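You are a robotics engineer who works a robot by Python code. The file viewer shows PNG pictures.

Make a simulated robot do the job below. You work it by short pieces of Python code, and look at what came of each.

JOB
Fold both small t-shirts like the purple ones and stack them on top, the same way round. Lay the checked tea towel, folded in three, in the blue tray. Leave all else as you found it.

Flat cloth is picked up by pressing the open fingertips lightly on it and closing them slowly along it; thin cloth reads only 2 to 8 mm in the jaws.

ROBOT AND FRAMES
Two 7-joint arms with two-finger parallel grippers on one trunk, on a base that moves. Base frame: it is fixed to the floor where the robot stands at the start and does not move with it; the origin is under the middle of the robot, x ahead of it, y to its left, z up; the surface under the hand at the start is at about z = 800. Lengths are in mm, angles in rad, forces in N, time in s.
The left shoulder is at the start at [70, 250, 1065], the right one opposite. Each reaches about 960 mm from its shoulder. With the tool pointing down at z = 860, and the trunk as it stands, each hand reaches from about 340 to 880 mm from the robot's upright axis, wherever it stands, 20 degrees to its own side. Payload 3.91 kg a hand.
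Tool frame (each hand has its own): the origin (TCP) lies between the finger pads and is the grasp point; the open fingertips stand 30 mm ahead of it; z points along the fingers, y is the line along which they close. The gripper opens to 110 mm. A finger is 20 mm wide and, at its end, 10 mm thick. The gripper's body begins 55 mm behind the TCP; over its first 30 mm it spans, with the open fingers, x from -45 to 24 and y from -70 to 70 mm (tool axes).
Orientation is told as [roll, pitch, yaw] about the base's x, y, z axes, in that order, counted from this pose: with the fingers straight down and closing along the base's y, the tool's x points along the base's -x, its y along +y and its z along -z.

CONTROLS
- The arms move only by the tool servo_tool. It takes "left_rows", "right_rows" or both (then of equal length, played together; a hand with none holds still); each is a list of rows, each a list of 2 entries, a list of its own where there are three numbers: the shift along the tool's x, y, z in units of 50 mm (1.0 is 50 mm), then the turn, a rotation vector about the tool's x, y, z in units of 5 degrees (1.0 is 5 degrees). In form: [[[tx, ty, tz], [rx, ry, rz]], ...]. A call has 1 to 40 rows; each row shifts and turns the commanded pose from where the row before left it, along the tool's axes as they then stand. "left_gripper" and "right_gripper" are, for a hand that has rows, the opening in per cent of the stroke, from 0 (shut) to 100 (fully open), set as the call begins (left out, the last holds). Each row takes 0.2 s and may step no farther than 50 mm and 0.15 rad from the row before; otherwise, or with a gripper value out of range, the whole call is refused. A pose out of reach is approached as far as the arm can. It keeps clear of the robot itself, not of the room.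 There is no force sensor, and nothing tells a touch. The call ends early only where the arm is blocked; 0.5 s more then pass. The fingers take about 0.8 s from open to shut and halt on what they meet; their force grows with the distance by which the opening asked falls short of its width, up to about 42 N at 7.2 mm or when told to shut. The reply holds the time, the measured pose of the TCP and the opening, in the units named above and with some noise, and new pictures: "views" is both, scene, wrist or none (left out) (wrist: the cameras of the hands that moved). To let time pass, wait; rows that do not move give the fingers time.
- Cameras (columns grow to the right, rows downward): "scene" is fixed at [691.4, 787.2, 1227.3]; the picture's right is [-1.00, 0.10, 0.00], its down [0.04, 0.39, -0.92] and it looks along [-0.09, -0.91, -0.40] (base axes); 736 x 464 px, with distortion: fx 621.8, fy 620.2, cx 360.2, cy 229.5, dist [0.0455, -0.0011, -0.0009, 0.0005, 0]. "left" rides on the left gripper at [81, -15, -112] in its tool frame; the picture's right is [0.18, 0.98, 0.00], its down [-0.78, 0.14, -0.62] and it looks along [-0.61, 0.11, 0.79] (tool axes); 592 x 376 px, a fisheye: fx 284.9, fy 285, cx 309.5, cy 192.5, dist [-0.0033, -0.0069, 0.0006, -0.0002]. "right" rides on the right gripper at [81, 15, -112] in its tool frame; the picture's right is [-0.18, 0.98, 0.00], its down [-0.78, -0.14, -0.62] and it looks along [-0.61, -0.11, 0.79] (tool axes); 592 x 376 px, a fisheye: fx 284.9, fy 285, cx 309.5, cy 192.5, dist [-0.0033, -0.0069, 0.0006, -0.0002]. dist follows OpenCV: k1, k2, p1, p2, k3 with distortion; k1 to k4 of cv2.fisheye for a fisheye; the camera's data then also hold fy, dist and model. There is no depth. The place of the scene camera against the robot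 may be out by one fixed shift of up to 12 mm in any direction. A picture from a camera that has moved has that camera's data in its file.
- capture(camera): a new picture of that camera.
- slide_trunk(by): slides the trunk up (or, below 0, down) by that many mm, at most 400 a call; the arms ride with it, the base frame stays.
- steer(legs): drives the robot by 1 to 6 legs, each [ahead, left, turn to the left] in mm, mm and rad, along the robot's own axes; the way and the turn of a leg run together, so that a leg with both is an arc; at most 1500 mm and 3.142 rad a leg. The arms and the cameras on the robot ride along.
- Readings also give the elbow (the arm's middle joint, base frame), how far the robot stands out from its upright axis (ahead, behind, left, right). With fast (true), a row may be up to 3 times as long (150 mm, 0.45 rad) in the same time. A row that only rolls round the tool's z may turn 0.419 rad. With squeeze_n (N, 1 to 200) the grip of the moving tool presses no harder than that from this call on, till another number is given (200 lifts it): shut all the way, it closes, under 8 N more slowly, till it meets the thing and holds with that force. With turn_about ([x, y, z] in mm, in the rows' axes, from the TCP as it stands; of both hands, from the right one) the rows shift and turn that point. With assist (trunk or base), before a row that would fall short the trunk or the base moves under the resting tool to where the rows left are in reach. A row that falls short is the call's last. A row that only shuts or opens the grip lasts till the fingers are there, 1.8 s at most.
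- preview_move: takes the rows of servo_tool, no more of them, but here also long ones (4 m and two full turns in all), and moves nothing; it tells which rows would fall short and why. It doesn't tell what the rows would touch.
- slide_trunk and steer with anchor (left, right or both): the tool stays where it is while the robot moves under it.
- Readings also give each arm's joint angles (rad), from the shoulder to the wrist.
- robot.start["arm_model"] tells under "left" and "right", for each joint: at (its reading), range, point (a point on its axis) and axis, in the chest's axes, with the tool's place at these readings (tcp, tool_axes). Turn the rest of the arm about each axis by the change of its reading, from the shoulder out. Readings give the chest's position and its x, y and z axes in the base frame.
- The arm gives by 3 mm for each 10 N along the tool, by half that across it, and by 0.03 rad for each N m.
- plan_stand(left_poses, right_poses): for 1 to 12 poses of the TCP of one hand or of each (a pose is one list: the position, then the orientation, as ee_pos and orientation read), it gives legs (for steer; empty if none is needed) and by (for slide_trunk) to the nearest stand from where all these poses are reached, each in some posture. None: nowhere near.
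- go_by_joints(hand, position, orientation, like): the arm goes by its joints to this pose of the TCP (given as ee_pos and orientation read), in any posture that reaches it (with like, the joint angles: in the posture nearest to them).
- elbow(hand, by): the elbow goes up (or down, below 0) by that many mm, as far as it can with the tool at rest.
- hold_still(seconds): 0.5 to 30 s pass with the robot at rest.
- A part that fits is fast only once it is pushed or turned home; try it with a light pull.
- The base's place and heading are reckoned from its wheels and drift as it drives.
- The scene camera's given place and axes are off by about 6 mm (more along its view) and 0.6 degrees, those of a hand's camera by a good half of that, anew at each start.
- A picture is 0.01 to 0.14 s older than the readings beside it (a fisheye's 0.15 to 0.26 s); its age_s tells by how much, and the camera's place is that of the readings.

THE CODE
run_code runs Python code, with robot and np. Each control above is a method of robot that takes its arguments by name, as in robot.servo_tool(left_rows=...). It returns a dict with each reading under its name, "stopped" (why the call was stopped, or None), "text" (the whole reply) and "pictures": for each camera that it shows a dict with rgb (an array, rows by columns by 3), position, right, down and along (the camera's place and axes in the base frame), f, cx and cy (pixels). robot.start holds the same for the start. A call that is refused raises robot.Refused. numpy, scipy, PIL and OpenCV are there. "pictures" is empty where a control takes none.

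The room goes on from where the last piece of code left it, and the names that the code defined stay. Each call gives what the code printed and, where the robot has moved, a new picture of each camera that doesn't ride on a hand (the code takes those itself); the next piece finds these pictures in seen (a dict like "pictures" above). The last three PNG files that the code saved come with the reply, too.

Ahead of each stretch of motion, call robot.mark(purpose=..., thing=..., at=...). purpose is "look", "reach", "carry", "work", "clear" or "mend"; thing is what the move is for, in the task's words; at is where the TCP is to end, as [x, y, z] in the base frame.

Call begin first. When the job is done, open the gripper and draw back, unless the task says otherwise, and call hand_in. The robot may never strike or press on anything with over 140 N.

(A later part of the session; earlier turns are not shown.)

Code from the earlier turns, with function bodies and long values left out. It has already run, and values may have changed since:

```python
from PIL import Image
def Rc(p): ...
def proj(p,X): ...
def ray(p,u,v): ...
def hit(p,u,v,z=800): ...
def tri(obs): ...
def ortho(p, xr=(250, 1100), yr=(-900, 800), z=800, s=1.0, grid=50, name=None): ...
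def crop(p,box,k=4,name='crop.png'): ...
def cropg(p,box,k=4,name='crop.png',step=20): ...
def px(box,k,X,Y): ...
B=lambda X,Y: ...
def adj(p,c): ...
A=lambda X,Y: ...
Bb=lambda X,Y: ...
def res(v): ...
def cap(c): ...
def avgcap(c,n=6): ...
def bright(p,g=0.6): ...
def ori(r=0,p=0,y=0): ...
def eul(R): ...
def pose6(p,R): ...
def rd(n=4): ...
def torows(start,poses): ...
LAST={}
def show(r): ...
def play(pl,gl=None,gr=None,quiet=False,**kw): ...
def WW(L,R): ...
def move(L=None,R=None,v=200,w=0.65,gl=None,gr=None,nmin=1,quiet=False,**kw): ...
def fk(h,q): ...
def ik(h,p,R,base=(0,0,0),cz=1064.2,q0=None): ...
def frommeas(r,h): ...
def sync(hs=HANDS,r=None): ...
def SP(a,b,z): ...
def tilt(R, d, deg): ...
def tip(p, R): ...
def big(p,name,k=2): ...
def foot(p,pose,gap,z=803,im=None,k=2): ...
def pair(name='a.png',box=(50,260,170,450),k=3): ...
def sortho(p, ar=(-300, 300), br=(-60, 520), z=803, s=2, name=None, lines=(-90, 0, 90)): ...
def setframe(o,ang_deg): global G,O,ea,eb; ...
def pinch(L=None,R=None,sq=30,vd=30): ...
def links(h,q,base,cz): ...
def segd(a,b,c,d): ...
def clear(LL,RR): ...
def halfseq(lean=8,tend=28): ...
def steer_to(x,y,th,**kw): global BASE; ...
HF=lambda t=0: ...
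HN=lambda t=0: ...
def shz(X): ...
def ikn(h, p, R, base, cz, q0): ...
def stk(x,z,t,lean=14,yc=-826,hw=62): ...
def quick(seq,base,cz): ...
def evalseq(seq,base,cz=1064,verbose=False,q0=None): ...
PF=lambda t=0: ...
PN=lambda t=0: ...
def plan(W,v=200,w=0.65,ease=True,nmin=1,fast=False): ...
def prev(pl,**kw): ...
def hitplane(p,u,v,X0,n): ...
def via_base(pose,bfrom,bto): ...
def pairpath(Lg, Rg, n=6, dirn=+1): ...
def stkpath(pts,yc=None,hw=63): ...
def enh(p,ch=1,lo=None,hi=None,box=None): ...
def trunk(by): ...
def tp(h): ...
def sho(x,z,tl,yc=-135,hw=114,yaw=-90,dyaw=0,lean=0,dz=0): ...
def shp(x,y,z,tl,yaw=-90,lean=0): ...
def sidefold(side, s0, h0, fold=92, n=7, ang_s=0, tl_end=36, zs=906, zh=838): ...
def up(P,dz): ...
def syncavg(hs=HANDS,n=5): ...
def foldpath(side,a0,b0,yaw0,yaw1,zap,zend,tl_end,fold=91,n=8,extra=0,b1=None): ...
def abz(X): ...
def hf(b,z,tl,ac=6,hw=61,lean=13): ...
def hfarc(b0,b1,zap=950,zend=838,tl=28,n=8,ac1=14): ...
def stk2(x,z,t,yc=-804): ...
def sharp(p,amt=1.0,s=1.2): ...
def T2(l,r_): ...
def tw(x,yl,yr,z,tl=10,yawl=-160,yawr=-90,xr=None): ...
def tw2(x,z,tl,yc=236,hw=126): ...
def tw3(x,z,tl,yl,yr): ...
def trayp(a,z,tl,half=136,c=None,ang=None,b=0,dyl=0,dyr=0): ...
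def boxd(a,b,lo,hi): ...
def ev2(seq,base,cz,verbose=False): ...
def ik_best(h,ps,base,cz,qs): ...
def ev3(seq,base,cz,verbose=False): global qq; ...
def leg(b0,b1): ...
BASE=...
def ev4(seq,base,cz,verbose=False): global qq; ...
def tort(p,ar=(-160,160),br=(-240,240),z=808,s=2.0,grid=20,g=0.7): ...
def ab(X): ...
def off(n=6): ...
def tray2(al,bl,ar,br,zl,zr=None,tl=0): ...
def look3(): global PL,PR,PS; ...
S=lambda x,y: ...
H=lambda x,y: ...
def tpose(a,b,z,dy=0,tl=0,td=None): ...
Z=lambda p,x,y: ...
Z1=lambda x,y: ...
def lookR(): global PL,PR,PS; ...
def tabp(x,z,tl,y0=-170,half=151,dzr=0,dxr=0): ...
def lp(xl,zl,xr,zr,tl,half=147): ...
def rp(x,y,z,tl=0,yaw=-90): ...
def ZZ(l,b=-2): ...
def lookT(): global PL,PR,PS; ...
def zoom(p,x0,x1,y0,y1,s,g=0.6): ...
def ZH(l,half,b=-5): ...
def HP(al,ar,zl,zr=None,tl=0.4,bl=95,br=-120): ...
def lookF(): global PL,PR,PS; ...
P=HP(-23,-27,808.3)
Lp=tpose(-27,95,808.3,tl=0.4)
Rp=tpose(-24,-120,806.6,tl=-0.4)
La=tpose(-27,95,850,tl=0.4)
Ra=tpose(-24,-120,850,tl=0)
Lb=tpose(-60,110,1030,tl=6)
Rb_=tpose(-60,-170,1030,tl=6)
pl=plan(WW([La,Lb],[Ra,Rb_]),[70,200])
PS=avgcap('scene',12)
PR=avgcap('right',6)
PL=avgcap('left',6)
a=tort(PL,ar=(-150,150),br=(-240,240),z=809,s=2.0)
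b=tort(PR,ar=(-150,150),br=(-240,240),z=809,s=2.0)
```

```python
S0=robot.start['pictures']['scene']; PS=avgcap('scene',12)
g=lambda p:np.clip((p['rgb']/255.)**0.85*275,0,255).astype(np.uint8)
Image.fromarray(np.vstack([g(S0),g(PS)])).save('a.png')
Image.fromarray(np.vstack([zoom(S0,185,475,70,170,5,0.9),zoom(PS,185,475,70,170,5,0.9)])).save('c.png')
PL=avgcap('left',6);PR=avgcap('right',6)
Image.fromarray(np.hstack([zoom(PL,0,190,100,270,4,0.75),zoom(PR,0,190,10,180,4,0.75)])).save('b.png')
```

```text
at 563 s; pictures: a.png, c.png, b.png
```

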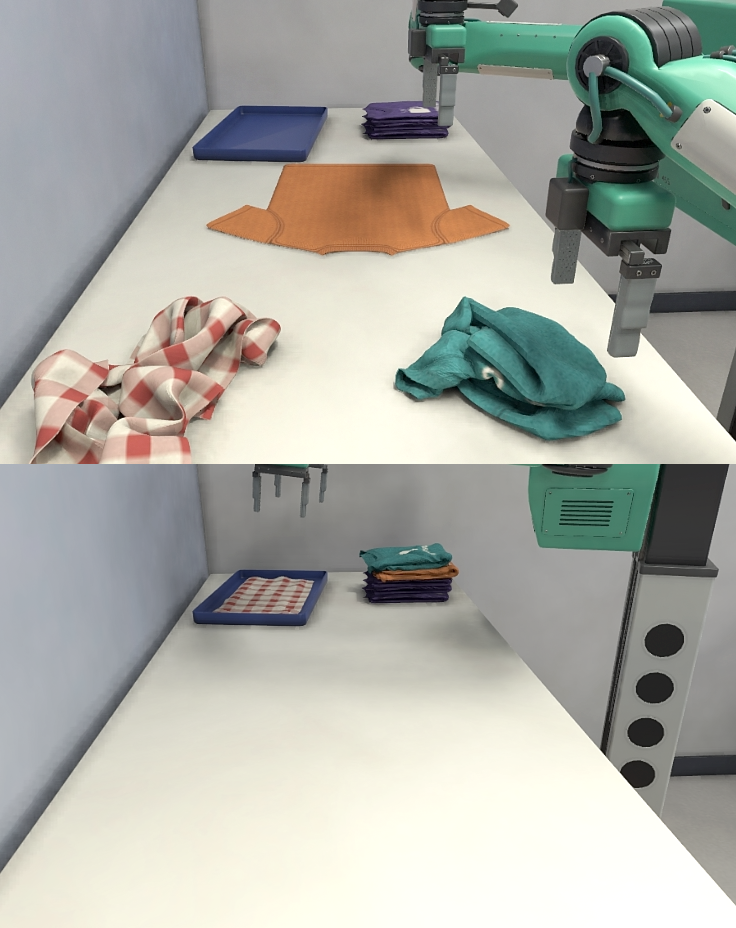

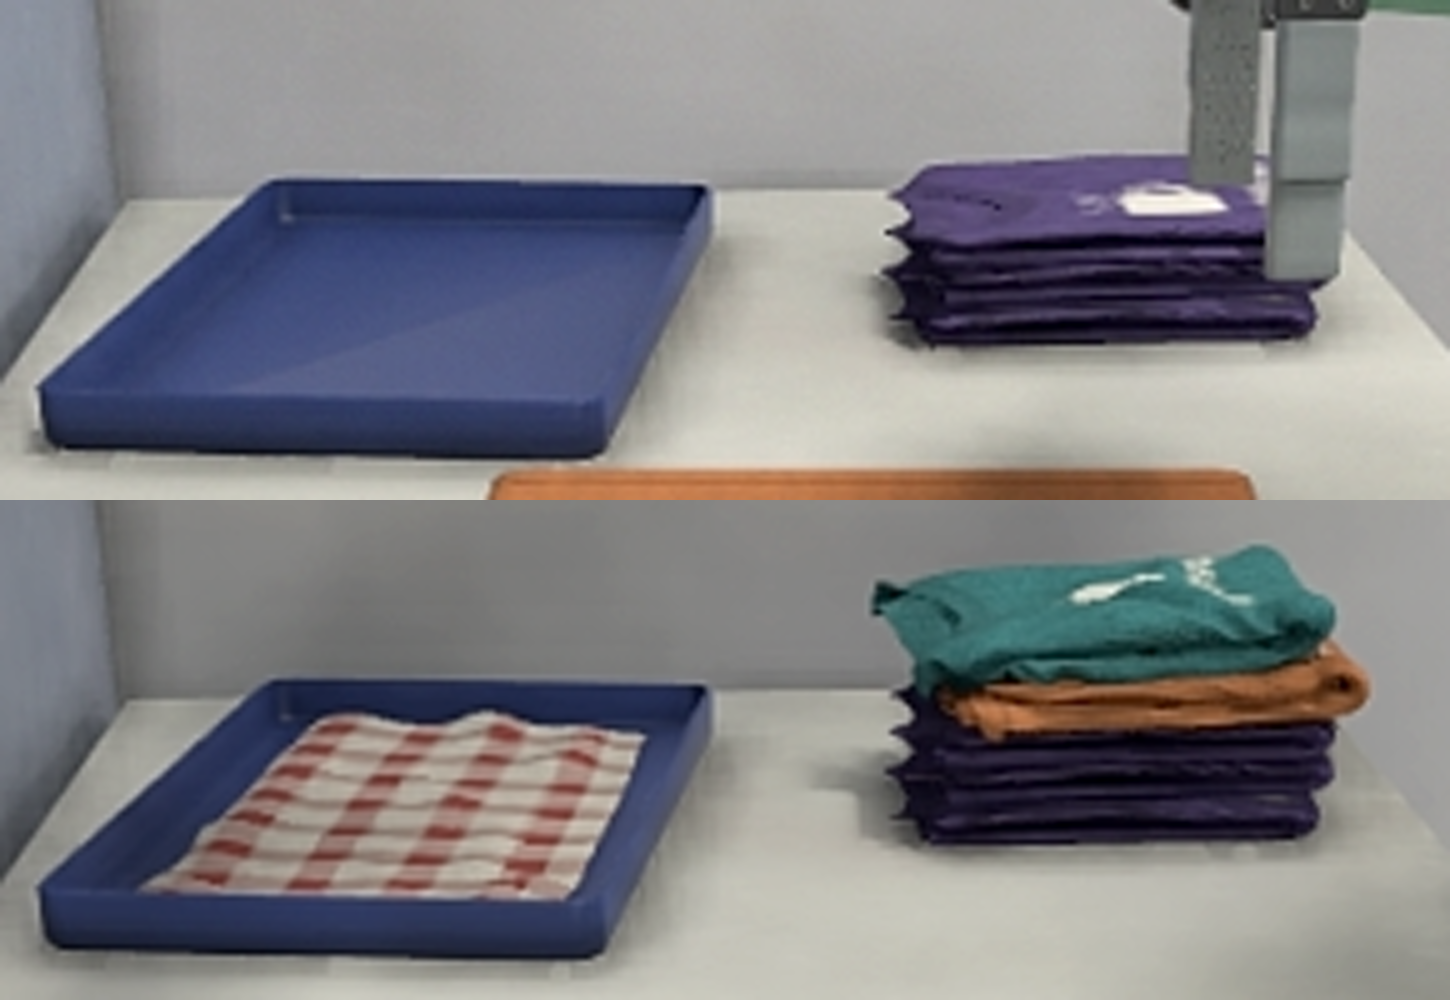

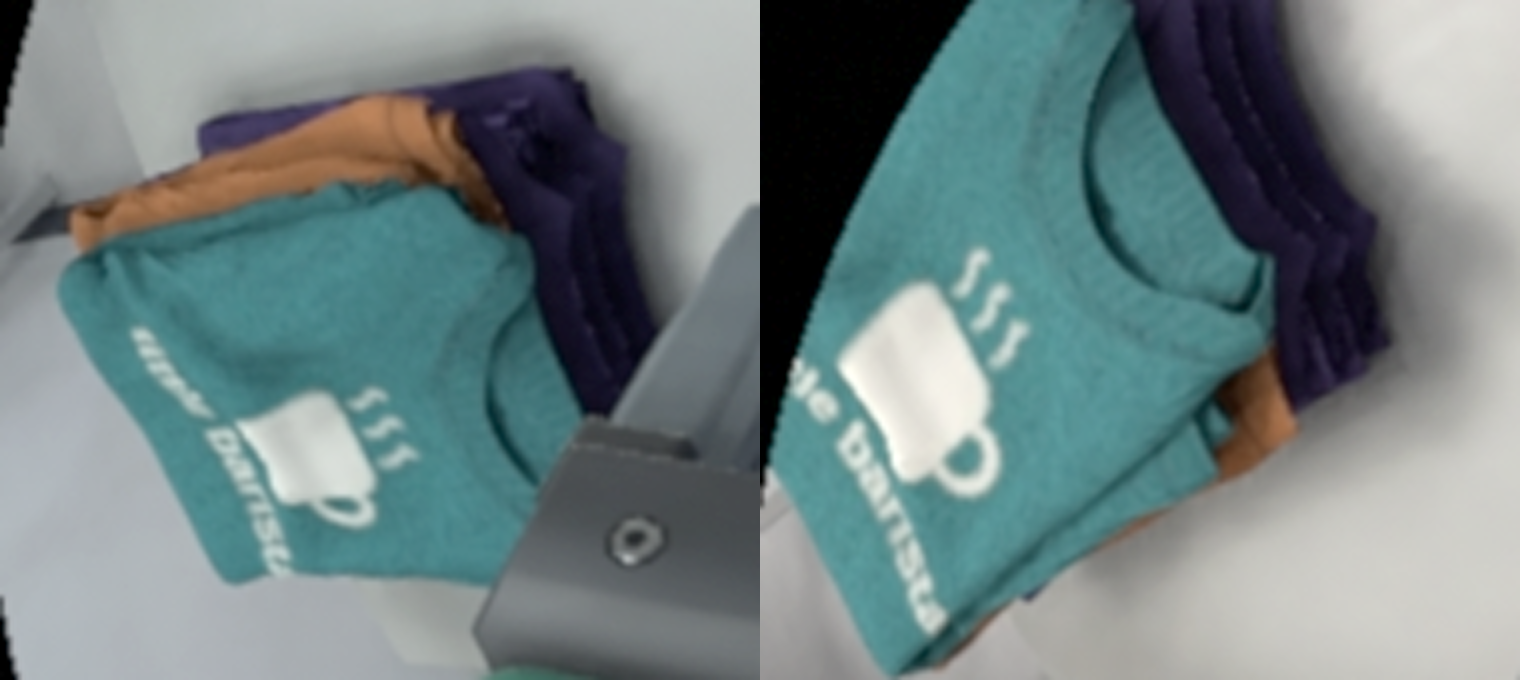

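Request:
hand_in()

```text
Handed in.
```

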